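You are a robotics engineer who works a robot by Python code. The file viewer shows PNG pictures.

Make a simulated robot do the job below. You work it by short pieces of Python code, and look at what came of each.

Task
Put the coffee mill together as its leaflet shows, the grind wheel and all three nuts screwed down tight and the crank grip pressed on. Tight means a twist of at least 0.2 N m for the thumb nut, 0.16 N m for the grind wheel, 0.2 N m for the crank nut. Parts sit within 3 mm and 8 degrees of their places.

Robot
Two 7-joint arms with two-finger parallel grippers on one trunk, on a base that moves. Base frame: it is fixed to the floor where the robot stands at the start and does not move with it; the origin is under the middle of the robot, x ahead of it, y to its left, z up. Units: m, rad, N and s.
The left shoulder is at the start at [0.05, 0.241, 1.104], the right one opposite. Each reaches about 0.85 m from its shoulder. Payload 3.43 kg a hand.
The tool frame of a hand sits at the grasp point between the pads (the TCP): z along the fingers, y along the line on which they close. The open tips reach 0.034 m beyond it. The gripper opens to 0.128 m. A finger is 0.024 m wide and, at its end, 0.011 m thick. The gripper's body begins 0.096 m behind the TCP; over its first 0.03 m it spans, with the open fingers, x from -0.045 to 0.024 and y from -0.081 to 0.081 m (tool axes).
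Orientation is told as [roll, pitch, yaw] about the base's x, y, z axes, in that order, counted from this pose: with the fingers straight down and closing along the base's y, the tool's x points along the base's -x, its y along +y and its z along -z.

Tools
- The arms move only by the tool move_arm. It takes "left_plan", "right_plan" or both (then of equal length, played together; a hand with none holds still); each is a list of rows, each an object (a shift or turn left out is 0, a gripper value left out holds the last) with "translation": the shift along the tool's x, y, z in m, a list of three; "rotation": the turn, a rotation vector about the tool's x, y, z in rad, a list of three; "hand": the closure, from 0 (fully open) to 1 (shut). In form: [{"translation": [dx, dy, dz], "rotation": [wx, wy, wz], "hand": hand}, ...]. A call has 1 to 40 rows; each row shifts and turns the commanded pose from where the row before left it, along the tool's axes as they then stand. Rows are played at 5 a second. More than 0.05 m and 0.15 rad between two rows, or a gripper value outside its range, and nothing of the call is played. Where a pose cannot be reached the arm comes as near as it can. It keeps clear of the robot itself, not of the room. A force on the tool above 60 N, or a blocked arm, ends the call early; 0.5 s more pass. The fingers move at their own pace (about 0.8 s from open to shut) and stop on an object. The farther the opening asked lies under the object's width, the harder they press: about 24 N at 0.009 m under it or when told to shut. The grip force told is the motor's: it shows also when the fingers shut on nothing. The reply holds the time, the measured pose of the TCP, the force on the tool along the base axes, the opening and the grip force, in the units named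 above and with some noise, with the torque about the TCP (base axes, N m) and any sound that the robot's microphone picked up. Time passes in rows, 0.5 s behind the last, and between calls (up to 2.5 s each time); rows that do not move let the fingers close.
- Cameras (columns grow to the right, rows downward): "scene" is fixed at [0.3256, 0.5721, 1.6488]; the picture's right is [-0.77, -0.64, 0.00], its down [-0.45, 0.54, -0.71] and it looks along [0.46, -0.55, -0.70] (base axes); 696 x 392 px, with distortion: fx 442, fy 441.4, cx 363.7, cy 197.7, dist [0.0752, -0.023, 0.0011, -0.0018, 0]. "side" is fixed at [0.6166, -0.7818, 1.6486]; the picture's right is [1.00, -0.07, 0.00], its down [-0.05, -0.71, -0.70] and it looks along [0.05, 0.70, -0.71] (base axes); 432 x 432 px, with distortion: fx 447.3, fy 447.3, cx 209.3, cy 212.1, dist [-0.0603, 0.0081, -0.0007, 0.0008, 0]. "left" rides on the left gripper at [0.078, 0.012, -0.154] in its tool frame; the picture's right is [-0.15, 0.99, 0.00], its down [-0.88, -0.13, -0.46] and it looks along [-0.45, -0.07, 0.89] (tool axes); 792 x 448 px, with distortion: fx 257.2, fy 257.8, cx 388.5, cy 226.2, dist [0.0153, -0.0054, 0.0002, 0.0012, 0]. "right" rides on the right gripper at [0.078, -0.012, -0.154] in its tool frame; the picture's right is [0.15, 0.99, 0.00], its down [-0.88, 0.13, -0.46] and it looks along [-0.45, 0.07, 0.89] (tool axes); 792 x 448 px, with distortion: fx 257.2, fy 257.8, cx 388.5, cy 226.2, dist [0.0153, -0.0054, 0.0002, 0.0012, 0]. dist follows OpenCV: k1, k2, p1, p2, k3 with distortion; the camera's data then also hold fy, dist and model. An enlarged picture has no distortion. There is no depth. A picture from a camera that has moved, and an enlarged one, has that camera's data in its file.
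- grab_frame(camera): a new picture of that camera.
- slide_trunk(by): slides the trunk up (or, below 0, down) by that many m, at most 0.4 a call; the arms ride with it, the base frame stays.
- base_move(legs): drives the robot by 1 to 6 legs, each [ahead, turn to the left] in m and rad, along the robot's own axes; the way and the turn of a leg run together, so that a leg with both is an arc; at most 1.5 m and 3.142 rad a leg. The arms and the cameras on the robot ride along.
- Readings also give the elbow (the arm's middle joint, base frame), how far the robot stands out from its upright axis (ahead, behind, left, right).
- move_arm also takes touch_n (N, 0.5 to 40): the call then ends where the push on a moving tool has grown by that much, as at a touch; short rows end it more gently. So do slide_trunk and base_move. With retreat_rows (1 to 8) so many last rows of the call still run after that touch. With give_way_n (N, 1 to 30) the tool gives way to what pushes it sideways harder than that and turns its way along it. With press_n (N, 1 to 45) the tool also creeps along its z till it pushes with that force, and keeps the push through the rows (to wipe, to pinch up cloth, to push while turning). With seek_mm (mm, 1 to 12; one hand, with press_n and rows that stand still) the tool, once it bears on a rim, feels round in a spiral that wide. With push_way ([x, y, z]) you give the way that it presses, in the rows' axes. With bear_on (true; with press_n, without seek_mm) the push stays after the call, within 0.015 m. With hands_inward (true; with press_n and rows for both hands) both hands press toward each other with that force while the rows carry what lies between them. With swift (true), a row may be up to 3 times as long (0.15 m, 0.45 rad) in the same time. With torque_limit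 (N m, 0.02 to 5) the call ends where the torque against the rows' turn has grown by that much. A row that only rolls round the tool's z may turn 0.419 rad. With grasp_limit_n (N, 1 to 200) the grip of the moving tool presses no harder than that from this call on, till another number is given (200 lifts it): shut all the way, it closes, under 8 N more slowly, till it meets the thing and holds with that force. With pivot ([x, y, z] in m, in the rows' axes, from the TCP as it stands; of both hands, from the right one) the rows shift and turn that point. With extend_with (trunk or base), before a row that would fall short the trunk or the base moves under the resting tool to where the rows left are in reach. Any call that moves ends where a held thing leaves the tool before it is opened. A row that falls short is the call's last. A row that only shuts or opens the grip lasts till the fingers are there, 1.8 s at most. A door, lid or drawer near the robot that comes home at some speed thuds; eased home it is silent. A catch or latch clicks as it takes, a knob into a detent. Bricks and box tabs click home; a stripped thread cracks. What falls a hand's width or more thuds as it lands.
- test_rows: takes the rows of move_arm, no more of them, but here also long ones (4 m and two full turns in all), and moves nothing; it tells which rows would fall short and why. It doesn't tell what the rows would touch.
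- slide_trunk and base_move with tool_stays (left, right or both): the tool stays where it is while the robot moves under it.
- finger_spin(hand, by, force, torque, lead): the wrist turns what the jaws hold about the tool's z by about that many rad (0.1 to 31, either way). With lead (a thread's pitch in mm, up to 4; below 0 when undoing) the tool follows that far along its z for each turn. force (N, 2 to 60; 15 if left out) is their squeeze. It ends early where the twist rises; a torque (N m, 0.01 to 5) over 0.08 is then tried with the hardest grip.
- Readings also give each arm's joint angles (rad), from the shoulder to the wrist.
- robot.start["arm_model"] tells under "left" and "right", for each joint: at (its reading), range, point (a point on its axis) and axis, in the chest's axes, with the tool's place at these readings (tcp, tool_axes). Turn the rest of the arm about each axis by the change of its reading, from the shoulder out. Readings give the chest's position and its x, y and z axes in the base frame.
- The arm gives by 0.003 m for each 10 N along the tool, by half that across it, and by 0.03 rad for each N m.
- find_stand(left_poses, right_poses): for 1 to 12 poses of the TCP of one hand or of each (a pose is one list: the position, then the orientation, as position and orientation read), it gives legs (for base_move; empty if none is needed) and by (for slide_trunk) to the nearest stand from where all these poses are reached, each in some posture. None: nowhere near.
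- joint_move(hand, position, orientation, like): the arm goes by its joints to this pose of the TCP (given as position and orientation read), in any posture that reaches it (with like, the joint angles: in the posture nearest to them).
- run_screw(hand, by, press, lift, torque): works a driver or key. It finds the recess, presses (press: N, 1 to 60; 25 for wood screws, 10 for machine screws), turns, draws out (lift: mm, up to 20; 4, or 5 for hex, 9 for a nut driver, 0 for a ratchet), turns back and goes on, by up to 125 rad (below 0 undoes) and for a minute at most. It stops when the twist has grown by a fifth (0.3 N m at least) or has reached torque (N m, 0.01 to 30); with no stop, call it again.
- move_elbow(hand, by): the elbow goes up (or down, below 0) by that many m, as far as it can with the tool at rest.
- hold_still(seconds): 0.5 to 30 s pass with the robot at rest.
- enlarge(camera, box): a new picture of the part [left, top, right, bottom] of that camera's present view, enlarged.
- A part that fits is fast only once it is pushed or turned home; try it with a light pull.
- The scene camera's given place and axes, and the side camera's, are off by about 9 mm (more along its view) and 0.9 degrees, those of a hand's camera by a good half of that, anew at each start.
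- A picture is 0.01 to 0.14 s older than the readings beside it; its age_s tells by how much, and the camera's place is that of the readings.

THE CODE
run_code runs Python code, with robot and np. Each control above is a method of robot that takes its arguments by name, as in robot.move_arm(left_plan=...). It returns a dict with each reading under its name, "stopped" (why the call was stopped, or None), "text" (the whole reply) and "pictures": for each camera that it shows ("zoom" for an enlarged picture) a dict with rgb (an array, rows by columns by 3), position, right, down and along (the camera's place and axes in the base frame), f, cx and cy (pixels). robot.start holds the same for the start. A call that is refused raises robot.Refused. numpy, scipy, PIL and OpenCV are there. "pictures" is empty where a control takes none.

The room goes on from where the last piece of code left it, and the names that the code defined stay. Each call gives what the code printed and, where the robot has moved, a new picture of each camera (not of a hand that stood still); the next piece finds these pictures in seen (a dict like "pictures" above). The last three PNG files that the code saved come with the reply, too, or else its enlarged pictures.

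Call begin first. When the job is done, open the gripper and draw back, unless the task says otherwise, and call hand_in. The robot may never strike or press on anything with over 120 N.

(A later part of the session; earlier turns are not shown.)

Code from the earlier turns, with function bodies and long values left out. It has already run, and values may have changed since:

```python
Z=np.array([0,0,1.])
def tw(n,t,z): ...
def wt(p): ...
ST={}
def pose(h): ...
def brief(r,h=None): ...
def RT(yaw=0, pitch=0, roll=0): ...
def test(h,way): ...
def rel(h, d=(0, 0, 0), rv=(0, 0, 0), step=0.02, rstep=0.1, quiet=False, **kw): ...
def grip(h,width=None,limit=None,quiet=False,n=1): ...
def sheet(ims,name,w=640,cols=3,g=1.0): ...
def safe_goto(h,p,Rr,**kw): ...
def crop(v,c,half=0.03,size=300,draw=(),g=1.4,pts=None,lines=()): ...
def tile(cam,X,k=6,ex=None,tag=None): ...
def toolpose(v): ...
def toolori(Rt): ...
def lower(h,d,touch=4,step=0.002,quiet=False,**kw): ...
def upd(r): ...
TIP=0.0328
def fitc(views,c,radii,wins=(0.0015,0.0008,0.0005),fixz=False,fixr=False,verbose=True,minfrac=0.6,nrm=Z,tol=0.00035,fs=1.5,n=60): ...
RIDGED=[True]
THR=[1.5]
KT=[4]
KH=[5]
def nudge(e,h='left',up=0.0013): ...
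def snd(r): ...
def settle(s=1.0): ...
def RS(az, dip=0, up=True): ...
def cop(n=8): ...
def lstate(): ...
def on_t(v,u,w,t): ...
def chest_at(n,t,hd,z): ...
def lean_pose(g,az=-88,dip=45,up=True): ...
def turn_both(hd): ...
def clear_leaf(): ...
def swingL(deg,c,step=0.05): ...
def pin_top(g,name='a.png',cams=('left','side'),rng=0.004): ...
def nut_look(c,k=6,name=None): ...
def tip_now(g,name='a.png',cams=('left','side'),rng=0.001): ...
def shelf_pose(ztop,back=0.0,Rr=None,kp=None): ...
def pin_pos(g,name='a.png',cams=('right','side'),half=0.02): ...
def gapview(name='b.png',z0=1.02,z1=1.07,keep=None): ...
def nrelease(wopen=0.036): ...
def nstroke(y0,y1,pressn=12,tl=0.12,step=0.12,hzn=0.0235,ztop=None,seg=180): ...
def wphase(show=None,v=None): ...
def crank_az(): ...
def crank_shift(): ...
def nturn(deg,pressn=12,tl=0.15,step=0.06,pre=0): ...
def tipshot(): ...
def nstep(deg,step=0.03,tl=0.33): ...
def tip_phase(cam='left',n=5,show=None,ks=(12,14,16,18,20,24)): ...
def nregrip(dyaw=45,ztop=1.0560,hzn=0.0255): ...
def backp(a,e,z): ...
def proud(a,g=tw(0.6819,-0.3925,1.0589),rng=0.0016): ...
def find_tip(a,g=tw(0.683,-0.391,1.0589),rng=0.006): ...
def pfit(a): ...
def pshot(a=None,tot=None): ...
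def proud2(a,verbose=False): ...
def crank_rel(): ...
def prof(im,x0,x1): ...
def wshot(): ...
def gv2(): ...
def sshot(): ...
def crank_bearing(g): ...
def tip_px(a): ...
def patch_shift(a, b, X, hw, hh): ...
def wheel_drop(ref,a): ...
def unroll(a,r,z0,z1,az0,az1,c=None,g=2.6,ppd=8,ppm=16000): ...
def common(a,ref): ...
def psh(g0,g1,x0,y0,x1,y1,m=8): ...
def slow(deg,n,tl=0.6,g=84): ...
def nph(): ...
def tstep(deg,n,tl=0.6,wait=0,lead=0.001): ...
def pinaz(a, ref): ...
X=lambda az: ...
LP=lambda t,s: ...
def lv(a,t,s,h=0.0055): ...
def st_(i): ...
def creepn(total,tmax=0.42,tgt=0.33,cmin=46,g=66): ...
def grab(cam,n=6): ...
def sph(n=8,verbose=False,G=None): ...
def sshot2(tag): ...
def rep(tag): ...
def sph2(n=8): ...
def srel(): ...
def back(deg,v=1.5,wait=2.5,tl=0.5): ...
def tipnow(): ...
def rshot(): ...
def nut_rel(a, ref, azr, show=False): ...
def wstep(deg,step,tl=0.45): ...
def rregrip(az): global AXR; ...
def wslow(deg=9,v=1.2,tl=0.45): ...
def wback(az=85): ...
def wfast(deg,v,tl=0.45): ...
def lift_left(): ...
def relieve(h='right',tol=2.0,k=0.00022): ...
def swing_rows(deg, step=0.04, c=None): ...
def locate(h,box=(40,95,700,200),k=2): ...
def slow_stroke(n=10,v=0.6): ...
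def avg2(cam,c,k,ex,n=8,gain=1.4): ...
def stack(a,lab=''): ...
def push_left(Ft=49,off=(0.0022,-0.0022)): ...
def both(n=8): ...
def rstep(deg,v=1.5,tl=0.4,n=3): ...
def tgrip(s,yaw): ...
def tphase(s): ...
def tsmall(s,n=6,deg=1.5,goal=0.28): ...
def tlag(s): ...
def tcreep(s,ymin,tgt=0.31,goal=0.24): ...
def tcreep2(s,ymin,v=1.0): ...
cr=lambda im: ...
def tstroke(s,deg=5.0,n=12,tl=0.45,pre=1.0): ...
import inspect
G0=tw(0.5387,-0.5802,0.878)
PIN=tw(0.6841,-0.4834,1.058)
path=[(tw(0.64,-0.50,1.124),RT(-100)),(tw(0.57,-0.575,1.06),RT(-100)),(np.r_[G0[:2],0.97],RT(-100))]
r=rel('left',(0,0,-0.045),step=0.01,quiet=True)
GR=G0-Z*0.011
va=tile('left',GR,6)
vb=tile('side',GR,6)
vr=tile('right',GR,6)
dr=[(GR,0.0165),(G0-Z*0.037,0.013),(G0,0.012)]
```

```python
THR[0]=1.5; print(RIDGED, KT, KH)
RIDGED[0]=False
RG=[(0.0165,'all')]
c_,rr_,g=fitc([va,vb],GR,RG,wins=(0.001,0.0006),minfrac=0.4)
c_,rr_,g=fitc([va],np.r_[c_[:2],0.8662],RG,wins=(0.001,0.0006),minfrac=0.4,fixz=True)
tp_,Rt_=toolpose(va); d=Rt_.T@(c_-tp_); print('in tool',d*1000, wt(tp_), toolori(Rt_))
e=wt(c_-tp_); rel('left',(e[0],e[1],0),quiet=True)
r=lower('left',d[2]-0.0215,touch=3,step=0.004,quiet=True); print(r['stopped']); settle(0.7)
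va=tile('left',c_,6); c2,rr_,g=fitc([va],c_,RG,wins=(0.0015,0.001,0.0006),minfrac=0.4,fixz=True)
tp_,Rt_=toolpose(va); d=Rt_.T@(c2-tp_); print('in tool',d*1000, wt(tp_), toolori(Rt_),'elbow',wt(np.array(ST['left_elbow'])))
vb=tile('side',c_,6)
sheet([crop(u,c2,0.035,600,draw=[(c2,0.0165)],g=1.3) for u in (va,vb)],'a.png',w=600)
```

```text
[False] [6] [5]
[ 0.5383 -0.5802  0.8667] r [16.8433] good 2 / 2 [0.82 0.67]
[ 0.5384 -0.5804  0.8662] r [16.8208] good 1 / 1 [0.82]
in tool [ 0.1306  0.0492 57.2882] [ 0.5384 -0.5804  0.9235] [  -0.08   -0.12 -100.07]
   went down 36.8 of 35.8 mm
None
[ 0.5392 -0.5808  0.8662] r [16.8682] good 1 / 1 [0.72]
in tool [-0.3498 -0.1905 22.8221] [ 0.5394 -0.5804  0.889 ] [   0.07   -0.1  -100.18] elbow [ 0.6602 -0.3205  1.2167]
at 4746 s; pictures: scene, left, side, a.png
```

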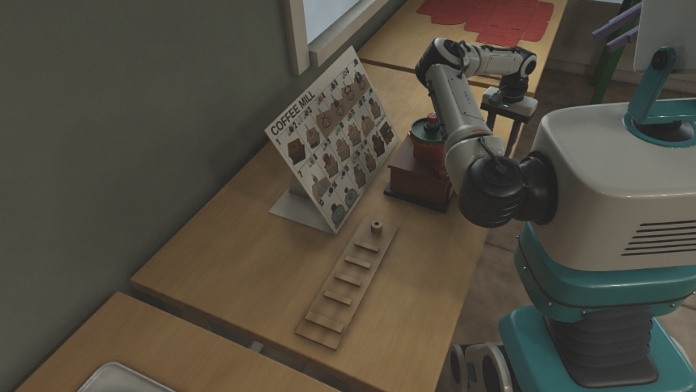

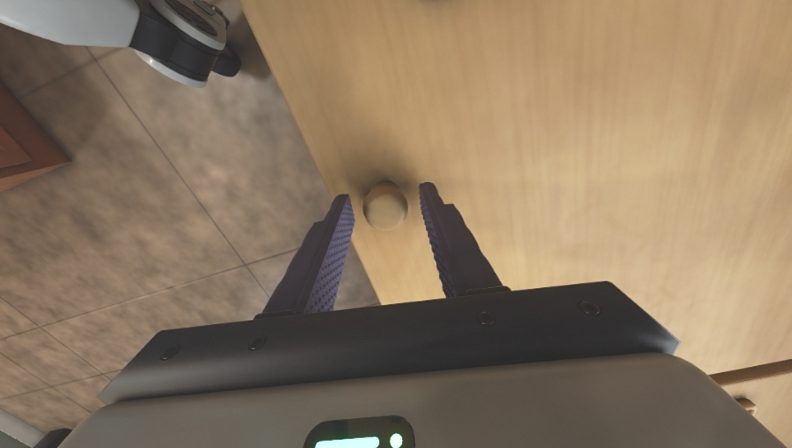

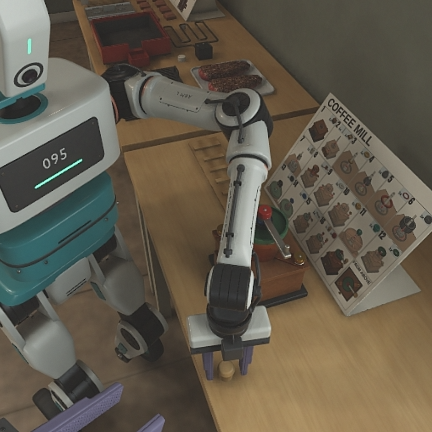

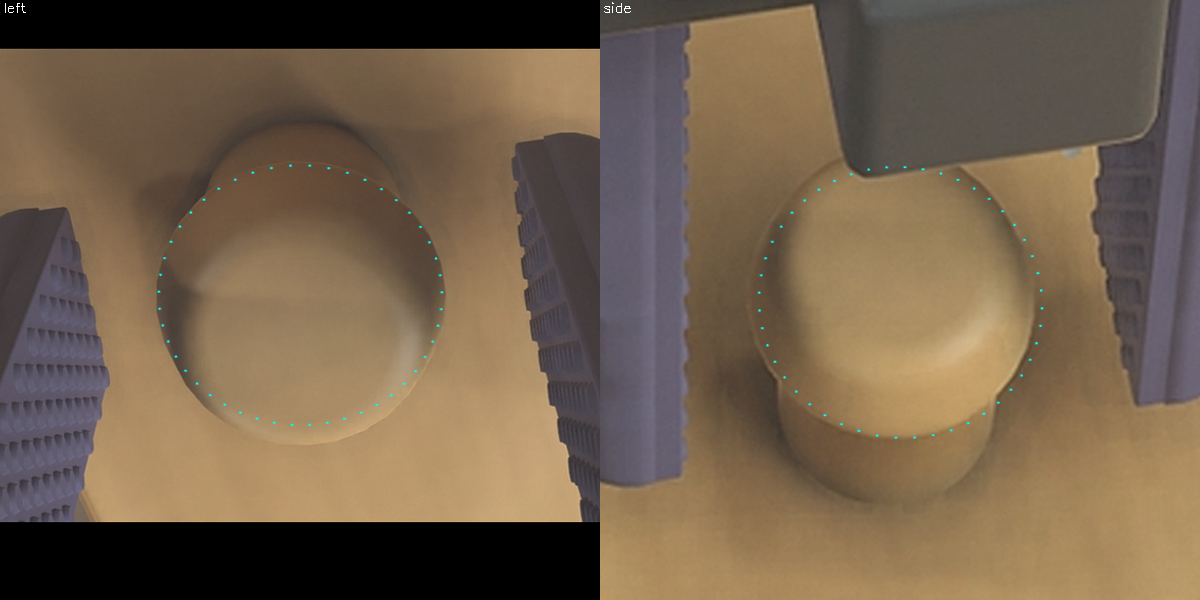

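```python
grip('left',None,limit=14,n=3); print(ST['left_width'])
vg0=tile('left',c2,6)
r=rel('left',(0,0,0.04),step=0.005,quiet=True); settle(0.8); brief(ST,'left')
RG=[(0.0169,'all')]
tp_,Rt_=pose('left'); cc=tp_+Rt_@[0,0,0.0235]
va=tile('left',cc,6); tp_,Rt_=toolpose(va); cc=tp_+Rt_@[0,0,0.0228]
c3,rr_,g=fitc([va],cc,RG,wins=(0.0015,0.001,0.0006),minfrac=0.4,fixz=True); print(Rt_.T@(c3-tp_)*1000)
vb=tile('side',cc,6); vr=tile('right',cc,6)
sheet([crop(u,cc-Z*0.008,0.035,500,draw=[(c3,0.0169),(c3-Z*0.0252,0.013)],g=1.3) for u in (va,vb,vr)],'a.png',w=500)
```

```text
left ntz [ 0.5379 -0.5811  0.8887] ori [  -0.1   -0.1 -100.2] F [0.01, 0.19, 0.15] w 0.032 g 13.9 q [ 1.77  0.11 -2.03  1.24  1.92 -1.24  0.33]
  >> left joints allow a turn about the tool's z of: [3.316, -2.793]
0.032
left ntz [ 0.5367 -0.5817  0.9297] ori [  -0.1   -0.1 -100.2] F [-0.04, 0.14, -0.35] w 0.032 g 14.5 q [ 1.84  0.12 -2.    1.25  1.96 -1.3   0.32]
[ 0.5393 -0.5809  0.9064] r [17.1992] good 1 / 1 [0.73]
[-0.7914 -0.1255 22.8022]
at 4751 s; pictures: scene, left, side, a.png
```

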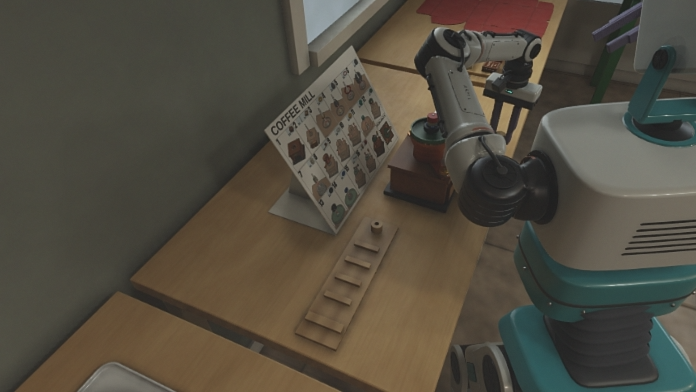

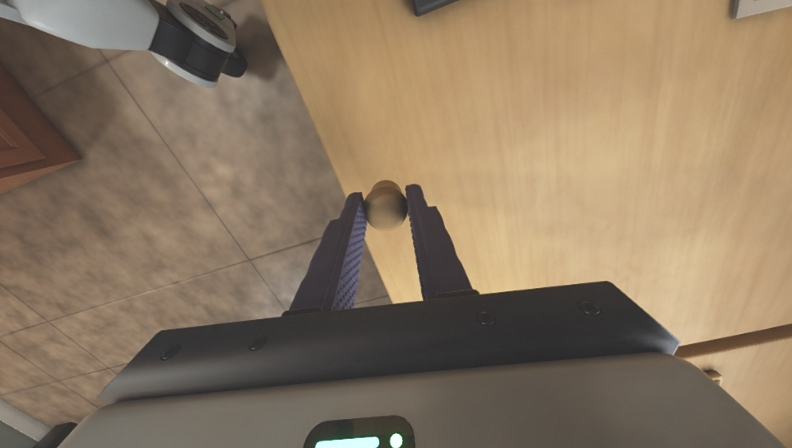

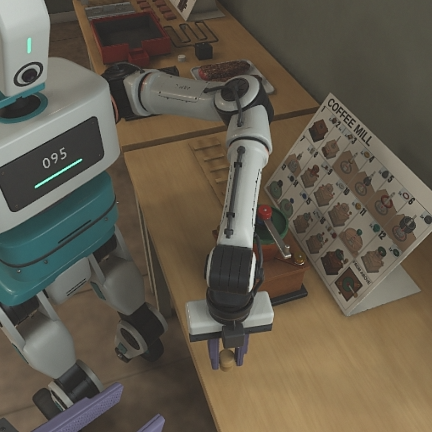

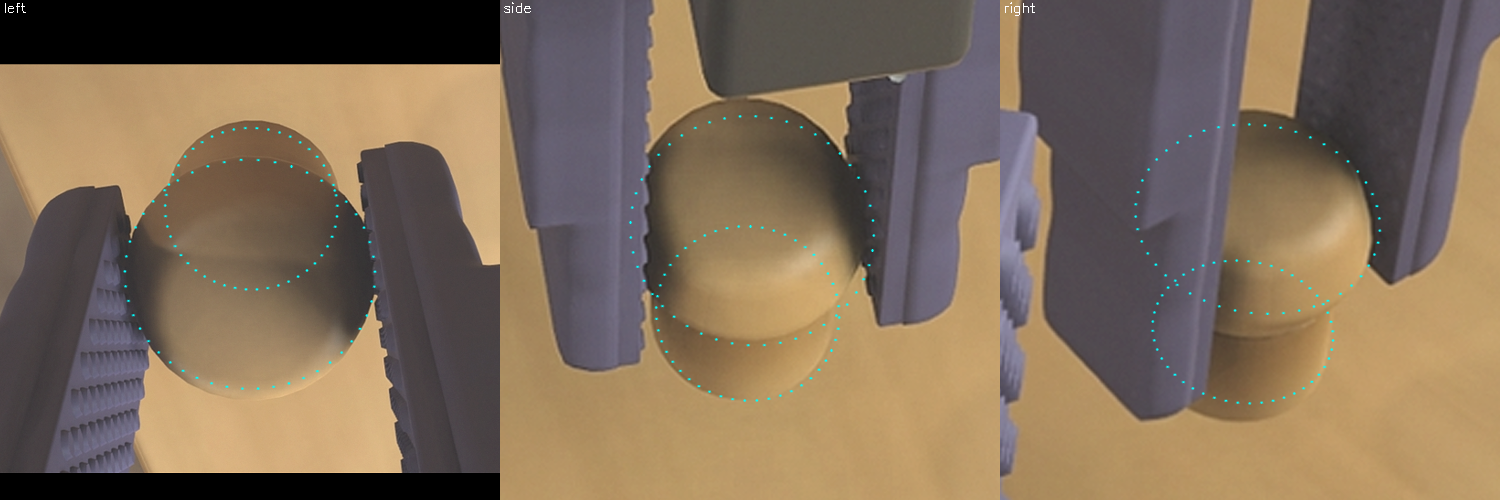

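```python
safe_goto('left',np.r_[PIN[:2],1.14],RT(-100),via=[(tw(0.57,-0.575,1.06),RT(-100)),(tw(0.62,-0.54,1.14),RT(-100))],quiet=True)
turn_both(-47); settle(0.6)
print('elbow',wt(np.array(ST['left_elbow'])))
vl=locate('left'); print(vl['n']); tp_,Rt_=toolpose(vl); print(wt(tp_),toolori(Rt_))
va=tile('left',PIN,5,vl['ex']); vb=tile('side',PIN,6)
dr=[(PIN,0.0026),(PIN-Z*0.0015,0.004),(PIN-Z*0.018,0.004)]
sheet([crop(u,PIN+Z*0.01,0.04,700,draw=dr,g=1.3) for u in (va,vb)],'a.png',w=700)
```

```text
base [  0.262  -0.139 -47.436] None [0.604, 0.28, 0.348, 0.584]
left ntz [ 0.6852 -0.4813  1.1401] ori [  0.   -0.1 -99.6] F [0.1, 0.6, -0.2] w 0.032 g 14.8 q [ 2.1   0.18 -1.83  0.99  2.09 -1.74 -0.13]
right ntz [ 0.352  -0.7276  1.1604] ori [   0.3   59.7 -144.8] F [-0.4, -0.8, -0.5] w 0.0502 g 0.1 q [ 1.24  1.07 -0.61  1.24 -0.93  1.76 -1.03]
elbow [ 0.6798 -0.1887  1.3149]
34
[ 0.6855 -0.482   1.1392] [  0.13  -0.14 -99.72]
at 4759 s; pictures: scene, left, side, a.png
```

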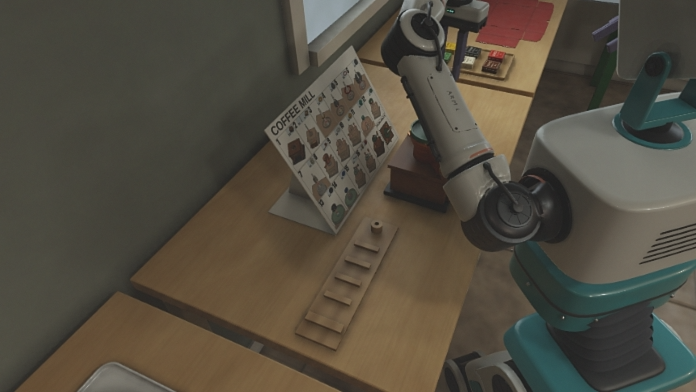

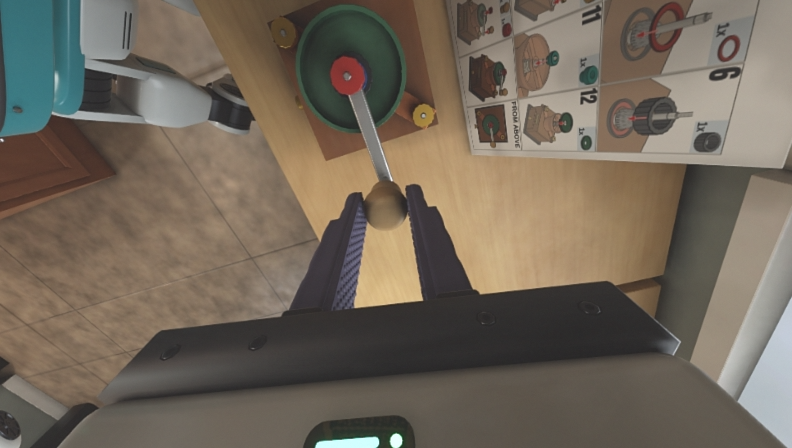

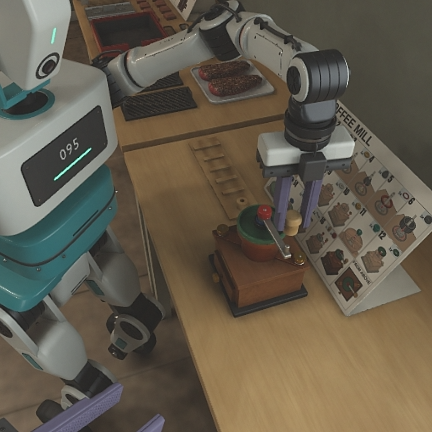

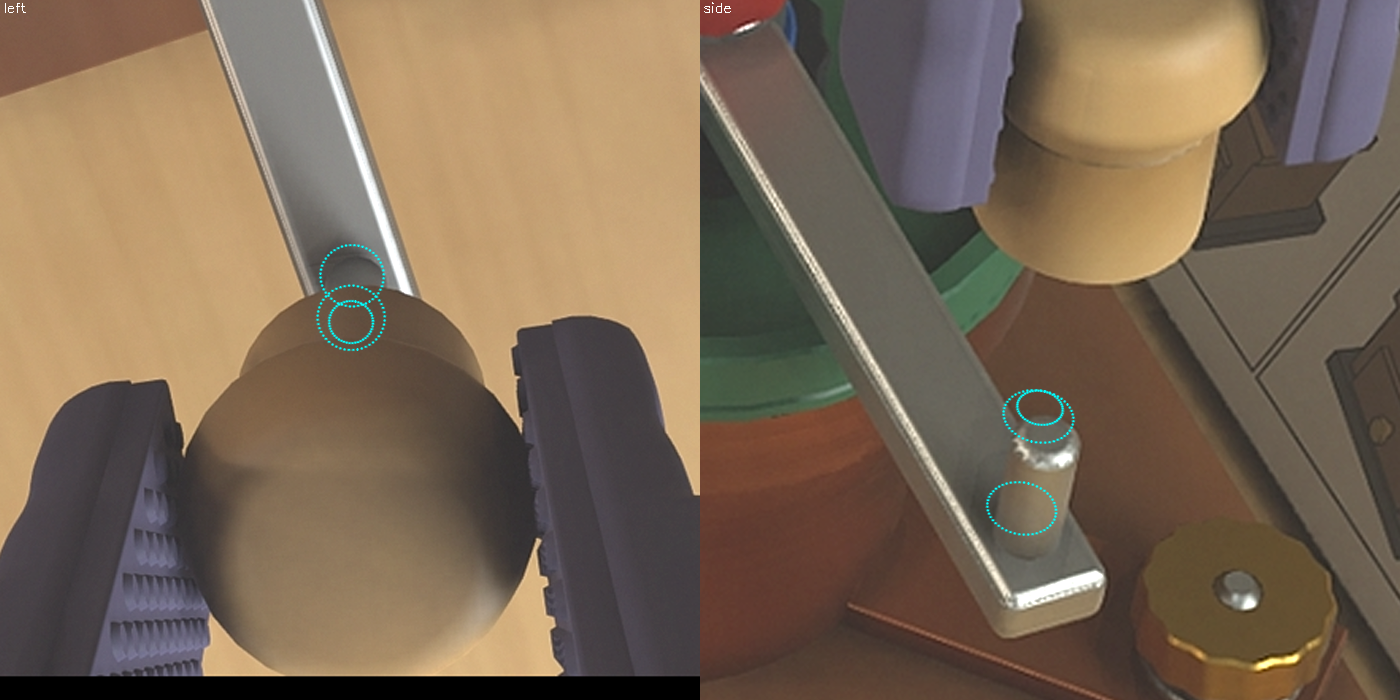

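```python
grip('right',None,limit=200,n=2,quiet=True); print(ST['right_width'])
Rsh=RS(52,0); KP=tw(0.6843,-0.4845,1.058)
p1,_=shelf_pose(1.016,0.09); print(wt(p1))
safe_goto('right',p1,Rsh,via=[(tw(0.48,-0.68,1.08),RS(45,15))],quiet=True); settle(0.6); brief(ST,'right')
vr=locate('right'); print(vr['n']); tp_,Rt_=toolpose(vr); print(wt(tp_),toolori(Rt_),'cmd',wt(p1))
va=tile('right',PIN,4,vr['ex']); vb=tile('side',PIN,5)
sheet([crop(u,PIN+Z*0.0,0.06,700,draw=dr,g=1.3) for u in (va,vb)],'a.png',w=700)
```

```text
0.0
[ 0.6161 -0.5718  1.0035]
right ntz [ 0.617  -0.5731  1.0048] ori [ -17.9   89.9 -146. ] F [0.2, 0.09, 0.15] w 0.0 g 18.2 q [ 0.95  0.33 -0.68  0.89 -0.86  1.46 -1.52]
162
[ 0.6168 -0.5729  1.0051] [-102.94   89.9   128.82] cmd [ 0.6161 -0.5718  1.0035]
at 4765 s; pictures: scene, right, side, a.png
```

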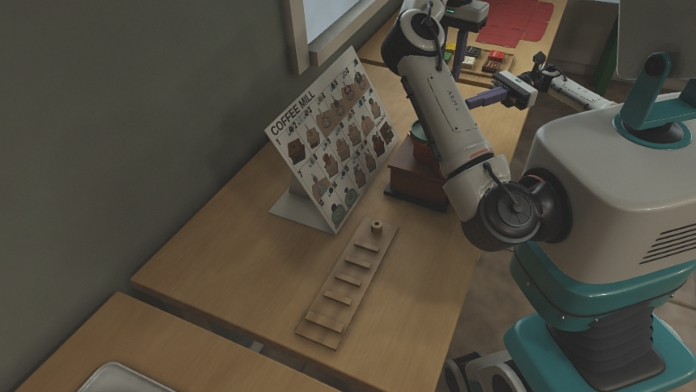

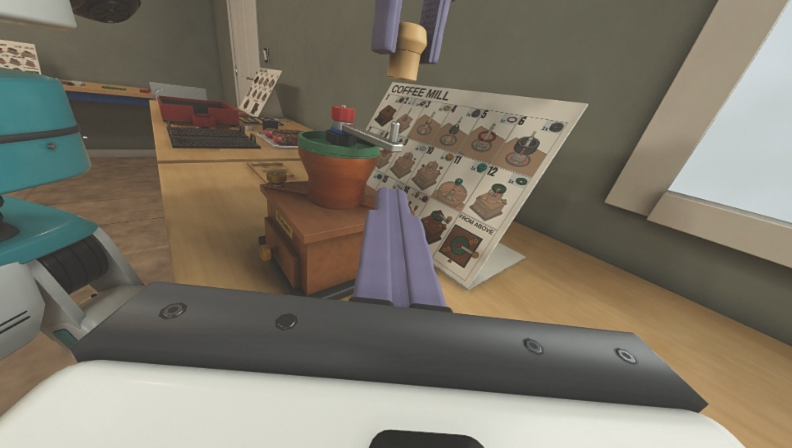

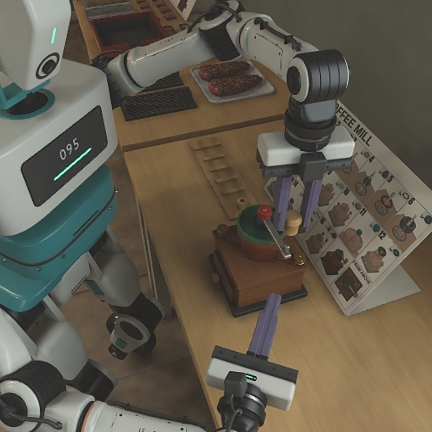

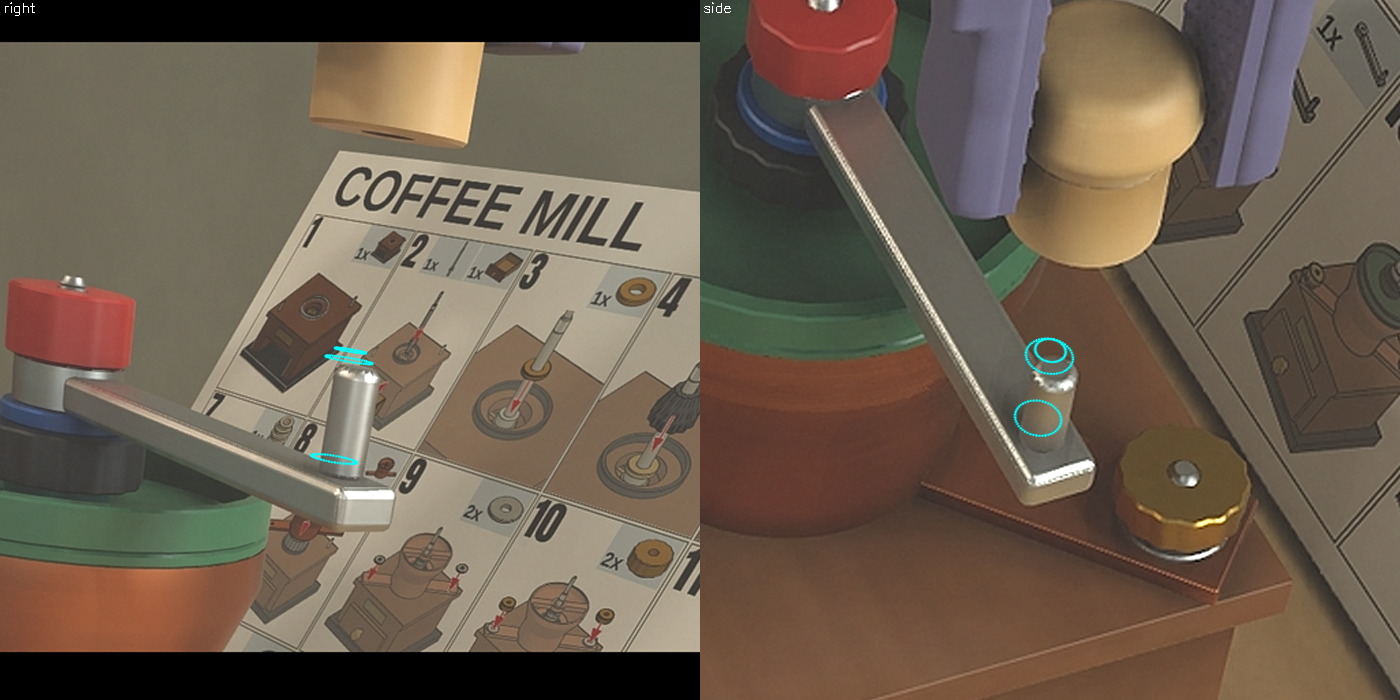

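```python
r=rel('right',tuple(wt(Rsh[:,2])*0.09),step=0.008,touch_n=3,quiet=True); print(r['stopped']); settle(0.6)
def rtop():
    vr=locate('right'); tp_,Rt_=toolpose(vr); k=tp_+Rt_[:,2]*(TIP-0.012); print('shelf point',wt(k+Z*0.0125),'n',vr['n'],'F',ST['right_mean force']); return vr,k+Z*0.0125
vr,k=rtop()
r=rel('right',(0,0,1.0290-k[2]),step=0.002,quiet=True); settle(0.8); vr,k=rtop()
va=tile('right',PIN,5,vr['ex']); vb=tile('side',PIN,6)
sheet([crop(u,PIN-Z*0.005,0.035,700,draw=dr,g=1.3) for u in (va,vb)],'a.png',w=700)
```

```text
None
shelf point [ 0.6863 -0.4865  1.0182] n 156 F [-0.21, -0.06, 0.03]
shelf point [ 0.6859 -0.4857  1.0283] n 171 F [-0.05, -0.3, 0.06]
at 4772 s; pictures: scene, right, side, a.png
```

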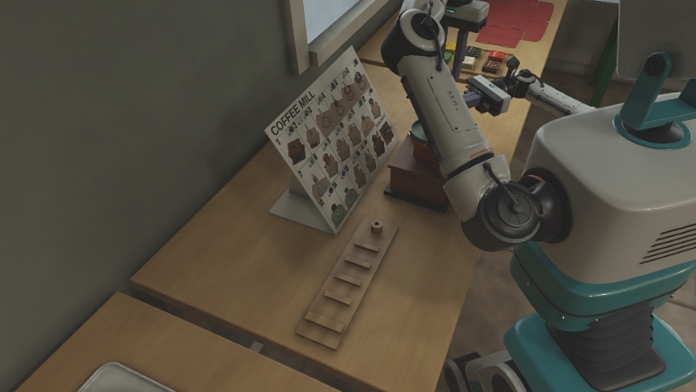

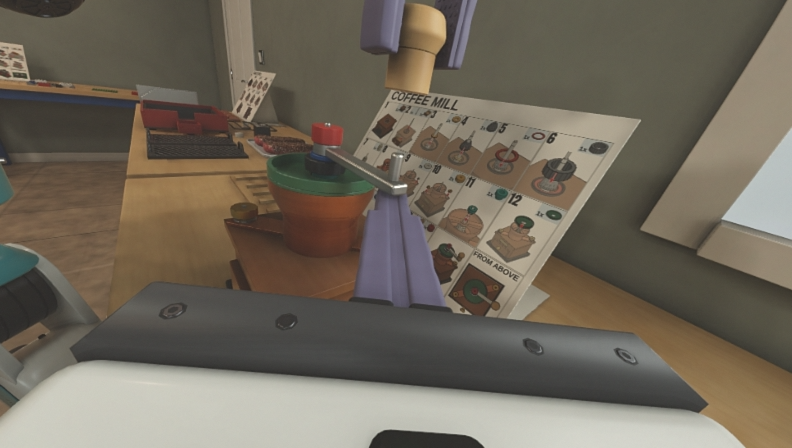

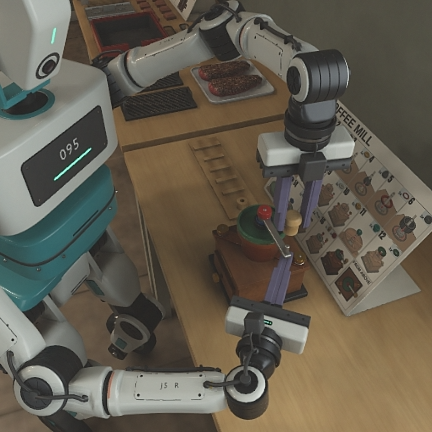

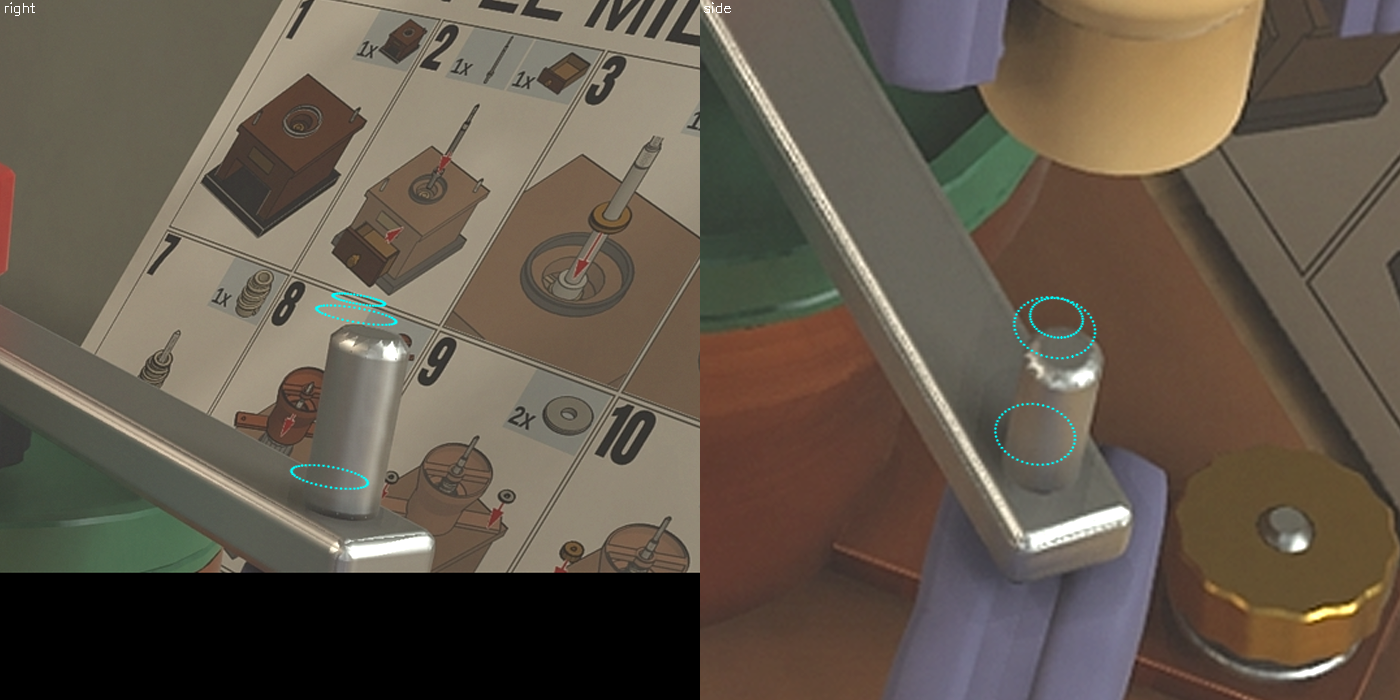

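```python
r=rel('right',(0,0,0.0036),step=0.0009,quiet=True); settle(0.8); vr,k=rtop()
r=lower('left',0.026,touch=2,step=0.004,quiet=True); settle(0.8); print(wt(pose('left')[0]))
vr=locate('right'); cM=PIN+Z*0.004
va=tile('right',cM,5,vr['ex']); vb=tile('side',cM,6)
vl=locate('left'); tp_,Rt_=toolpose(vl); gb=tp_+Rt_@[0,0,0.048]; print('left tcp',wt(tp_),vl['n'],'gb',wt(gb))
dr2=dr+[(gb,0.013),(gb+Z*0.018,0.0135),(gb+Z*0.0252,0.0169)]
sheet([crop(u,cM+Z*0.004,0.035,750,draw=dr2,g=1.3) for u in (va,vb)],'a.png',w=750)
```

```text
shelf point [ 0.6863 -0.4864  1.0321] n 172 F [-0.07, 0.46, -0.43]
   went down 26.6 of 26.0 mm
[ 0.6851 -0.4824  1.1136]
left tcp [ 0.6857 -0.4826  1.1131] 33 gb [ 0.6858 -0.4827  1.0651]
at 4777 s; pictures: scene, right, left, side, a.png
```

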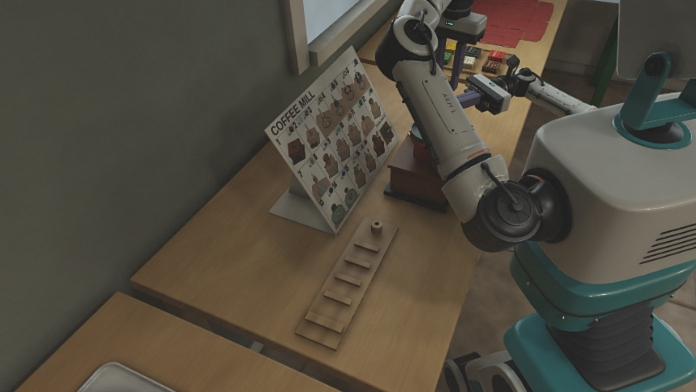

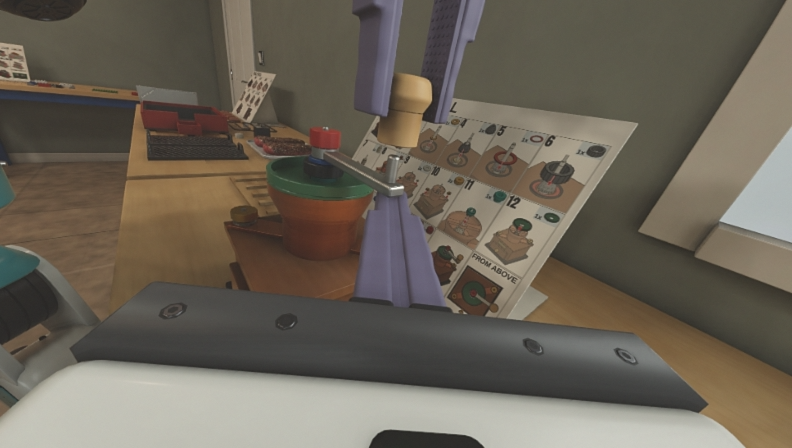

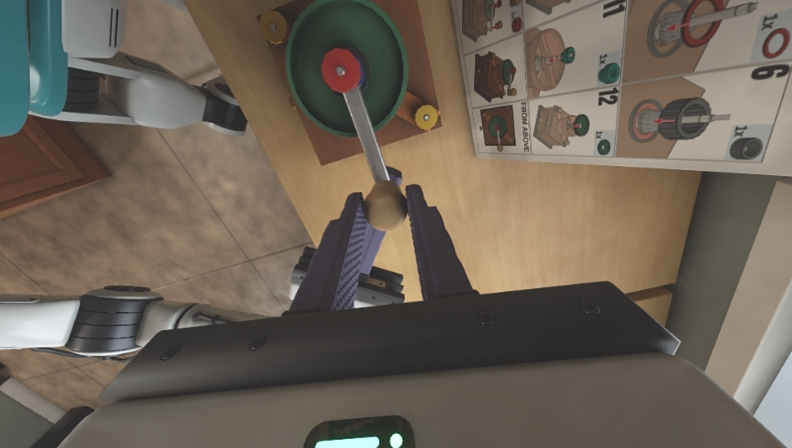

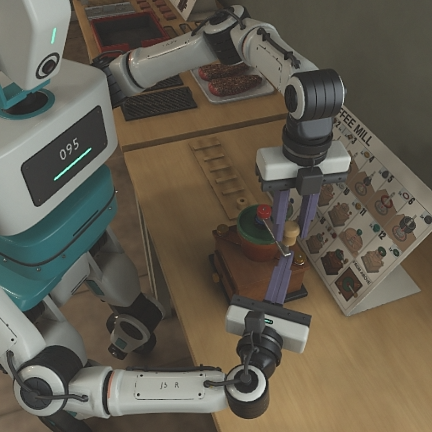

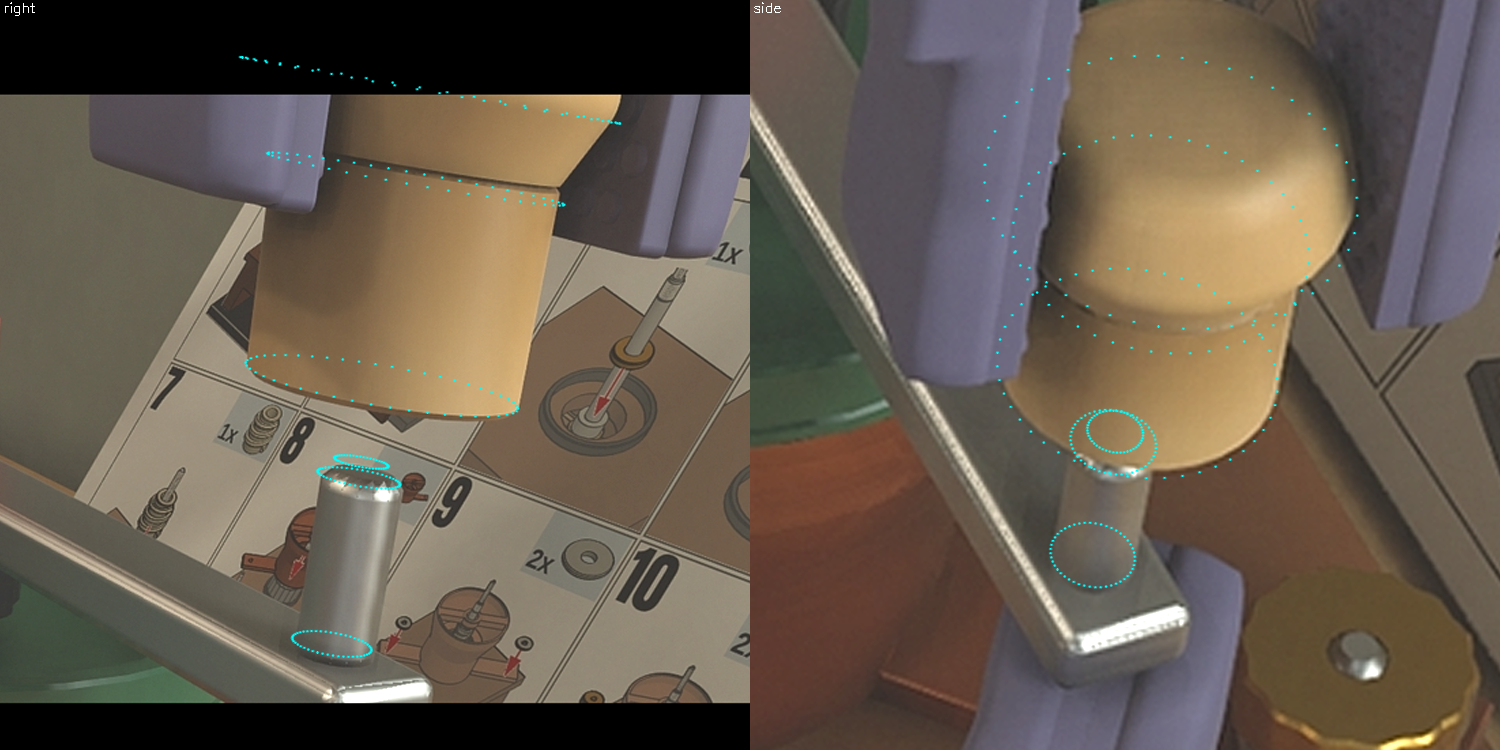

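```python
r=rel('left',(0,0,0.007),step=0.004,quiet=True); settle(0.8)
vr=locate('right'); cM=PIN+Z*0.004
va=tile('right',cM,6,vr['ex']); vb=tile('side',cM,6)
vl=locate('left'); tp_,Rt_=toolpose(vl); gb=tp_+Rt_@[0,0,0.048]; print('left tcp',wt(tp_),vl['n'],'gb',wt(gb))
vc=tile('left',gb,6,vl['ex'])
P1=PIN+tw(0,-0.0003,-0.0008)
drp=lambda P:[(P,0.0026),(P-Z*0.0015,0.004),(P-Z*0.018,0.004)]
sheet([crop(va,cM+Z*0.002,0.02,600,draw=drp(P1)+[(gb,0.013)],g=1.3),crop(vb,cM+Z*0.002,0.02,600,draw=drp(P1)+[(gb,0.013)],g=1.3),crop(vc,gb,0.022,600,draw=drp(P1)+[(gb,0.013)],g=1.3)],'a.png',w=600)
```

```text
left tcp [ 0.6855 -0.4829  1.1204] 33 gb [ 0.6855 -0.483   1.0724]
at 4779 s; pictures: scene, left, side, a.png
```

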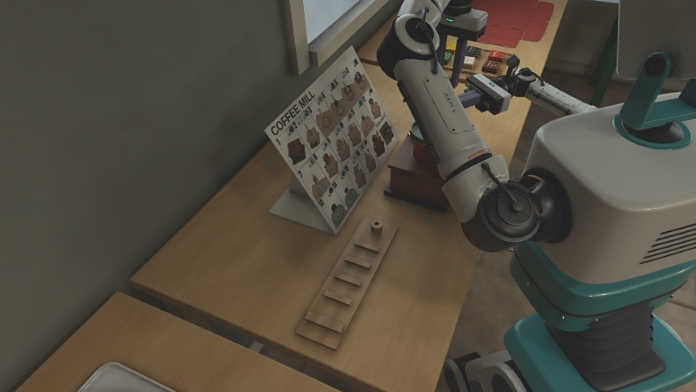

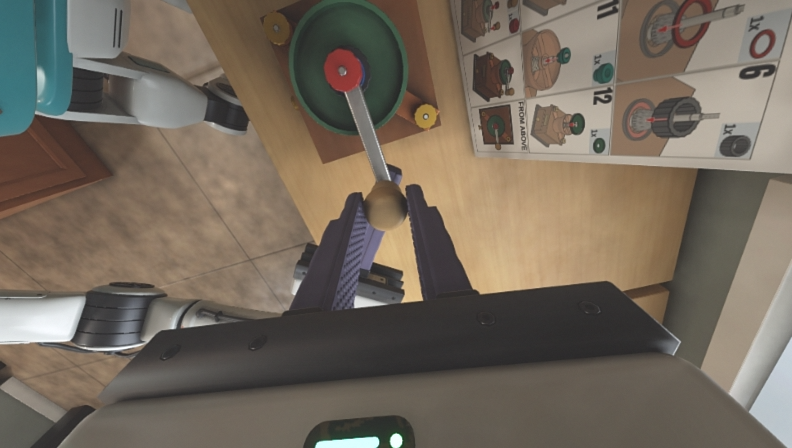

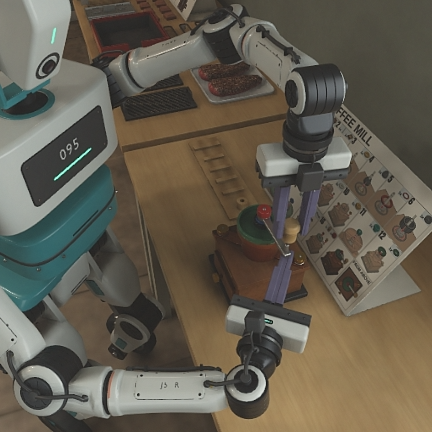

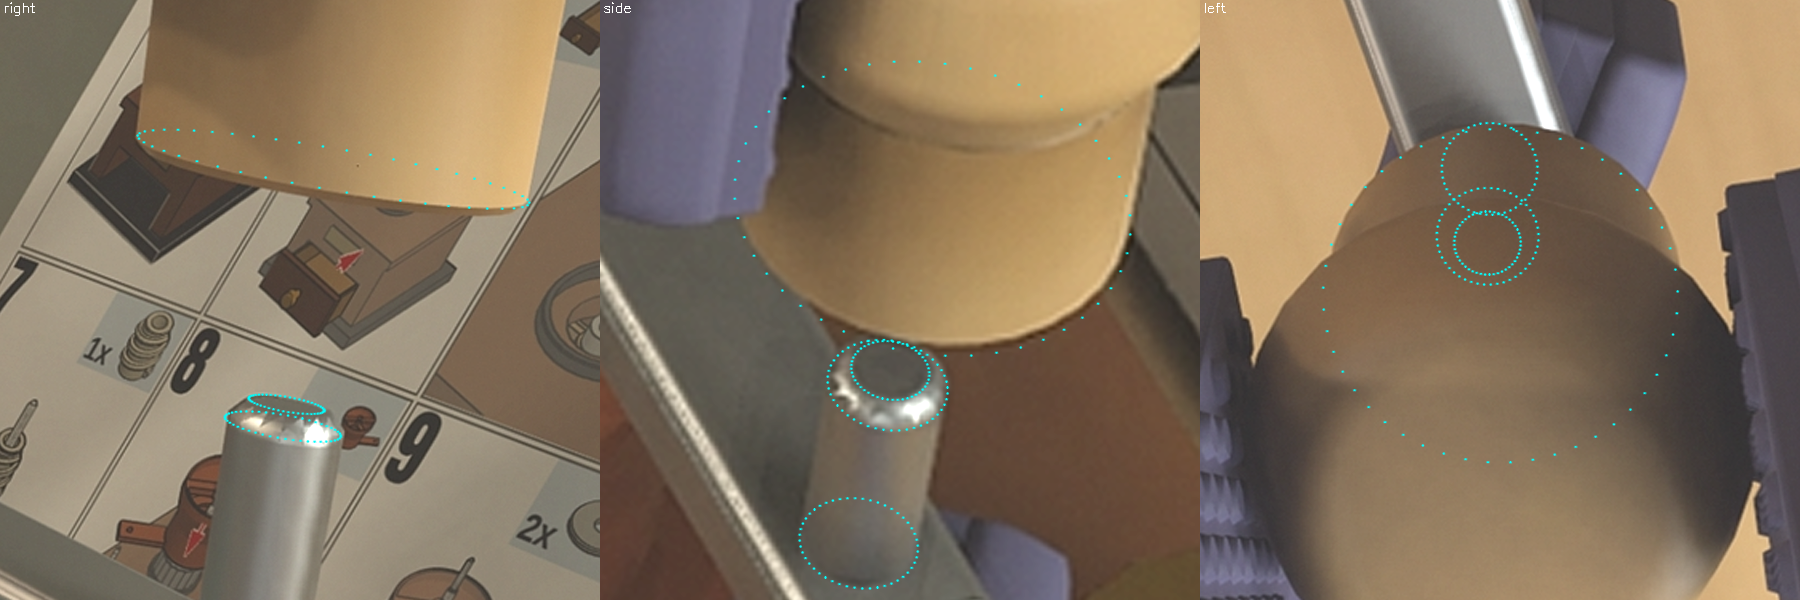

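```python
nudge(np.array([-0.0014,-0.0013,0])); settle(0.6)
def look_grip(P,half=0.02,k=6,off=(0,0.0006,0),hz=0.048):
    global va,vb,vc,gb
    vr=locate('right'); cM=P+Z*0.003
    va=tile('right',cM,k,vr['ex']); vb=tile('side',cM,6)
    vl=locate('left'); tp_,Rt_=toolpose(vl); gb=tp_+Rt_@[0,0,hz]+tw(*off); print('left tcp',wt(tp_),vl['n'],'gb',wt(gb),'err',np.round(wt(P-gb)*1000,2))
    sheet([crop(u,cM,half,700,draw=drp(P)+[(gb,0.013),(np.r_[P[:2],gb[2]],0.0135)],g=1.3) for u in (va,vb)],'a.png',w=700)
look_grip(P1)
```

```text
left tcp [ 0.6841 -0.4837  1.1206] 32 gb [ 0.6842 -0.4832  1.0726] err [ -0.07  -0.53 -15.42]
at 4781 s; pictures: scene, side, a.png
```

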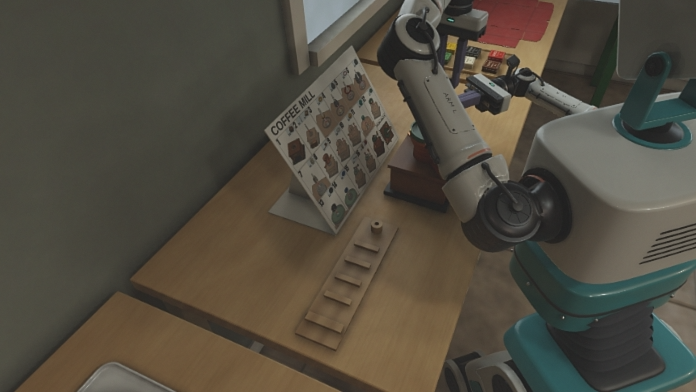

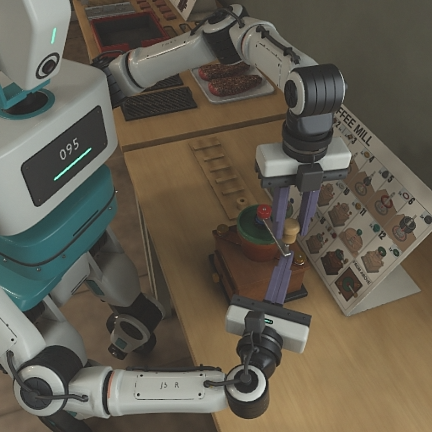

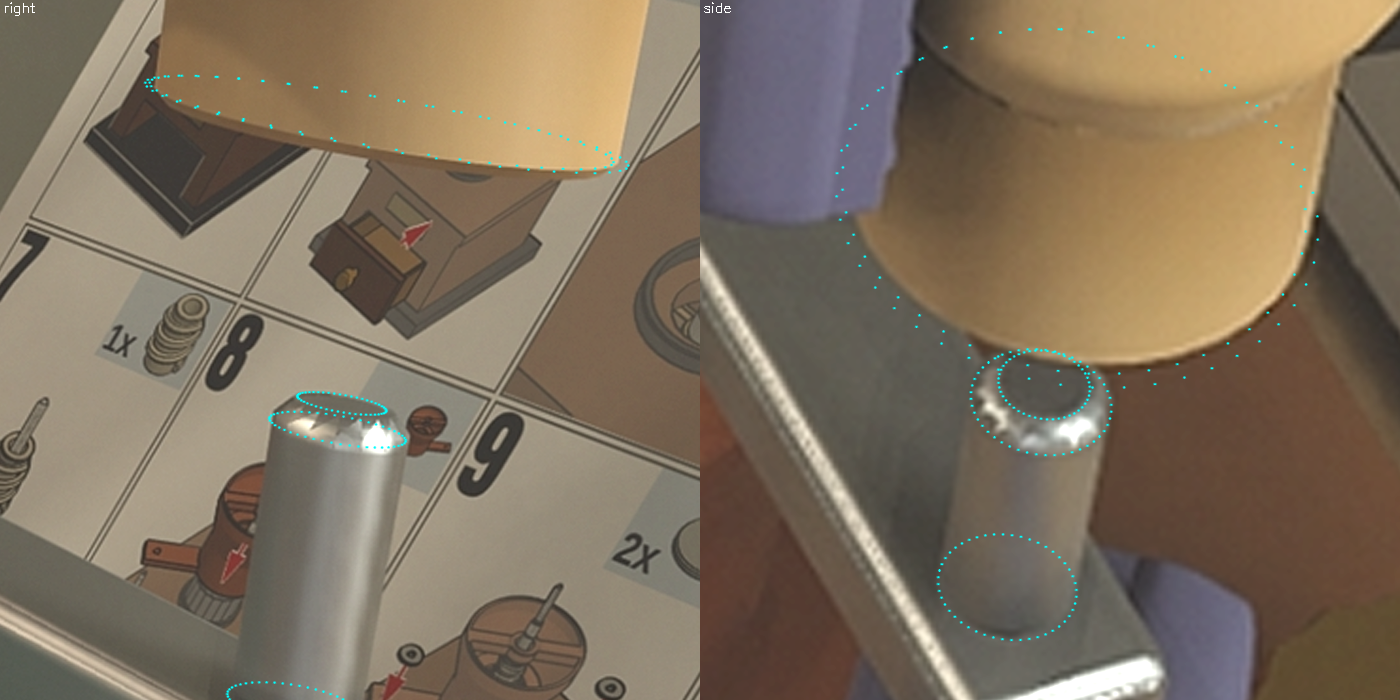

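```python
nudge(np.array([-0.0003,-0.0006,0])); settle(0.5)
r=lower('left',0.012,touch=2,step=0.003,quiet=True); settle(0.6)
look_grip(P1)
z_in=pose('left')[0][2]; print('z',z_in)
```

```text
went down 13.0 of 12.0 mm
left tcp [ 0.6844 -0.4845  1.1084] 32 gb [ 0.6844 -0.484   1.0604] err [-0.29  0.27 -3.2 ]
z 1.1079
at 4785 s; pictures: scene, left, side, a.png
```

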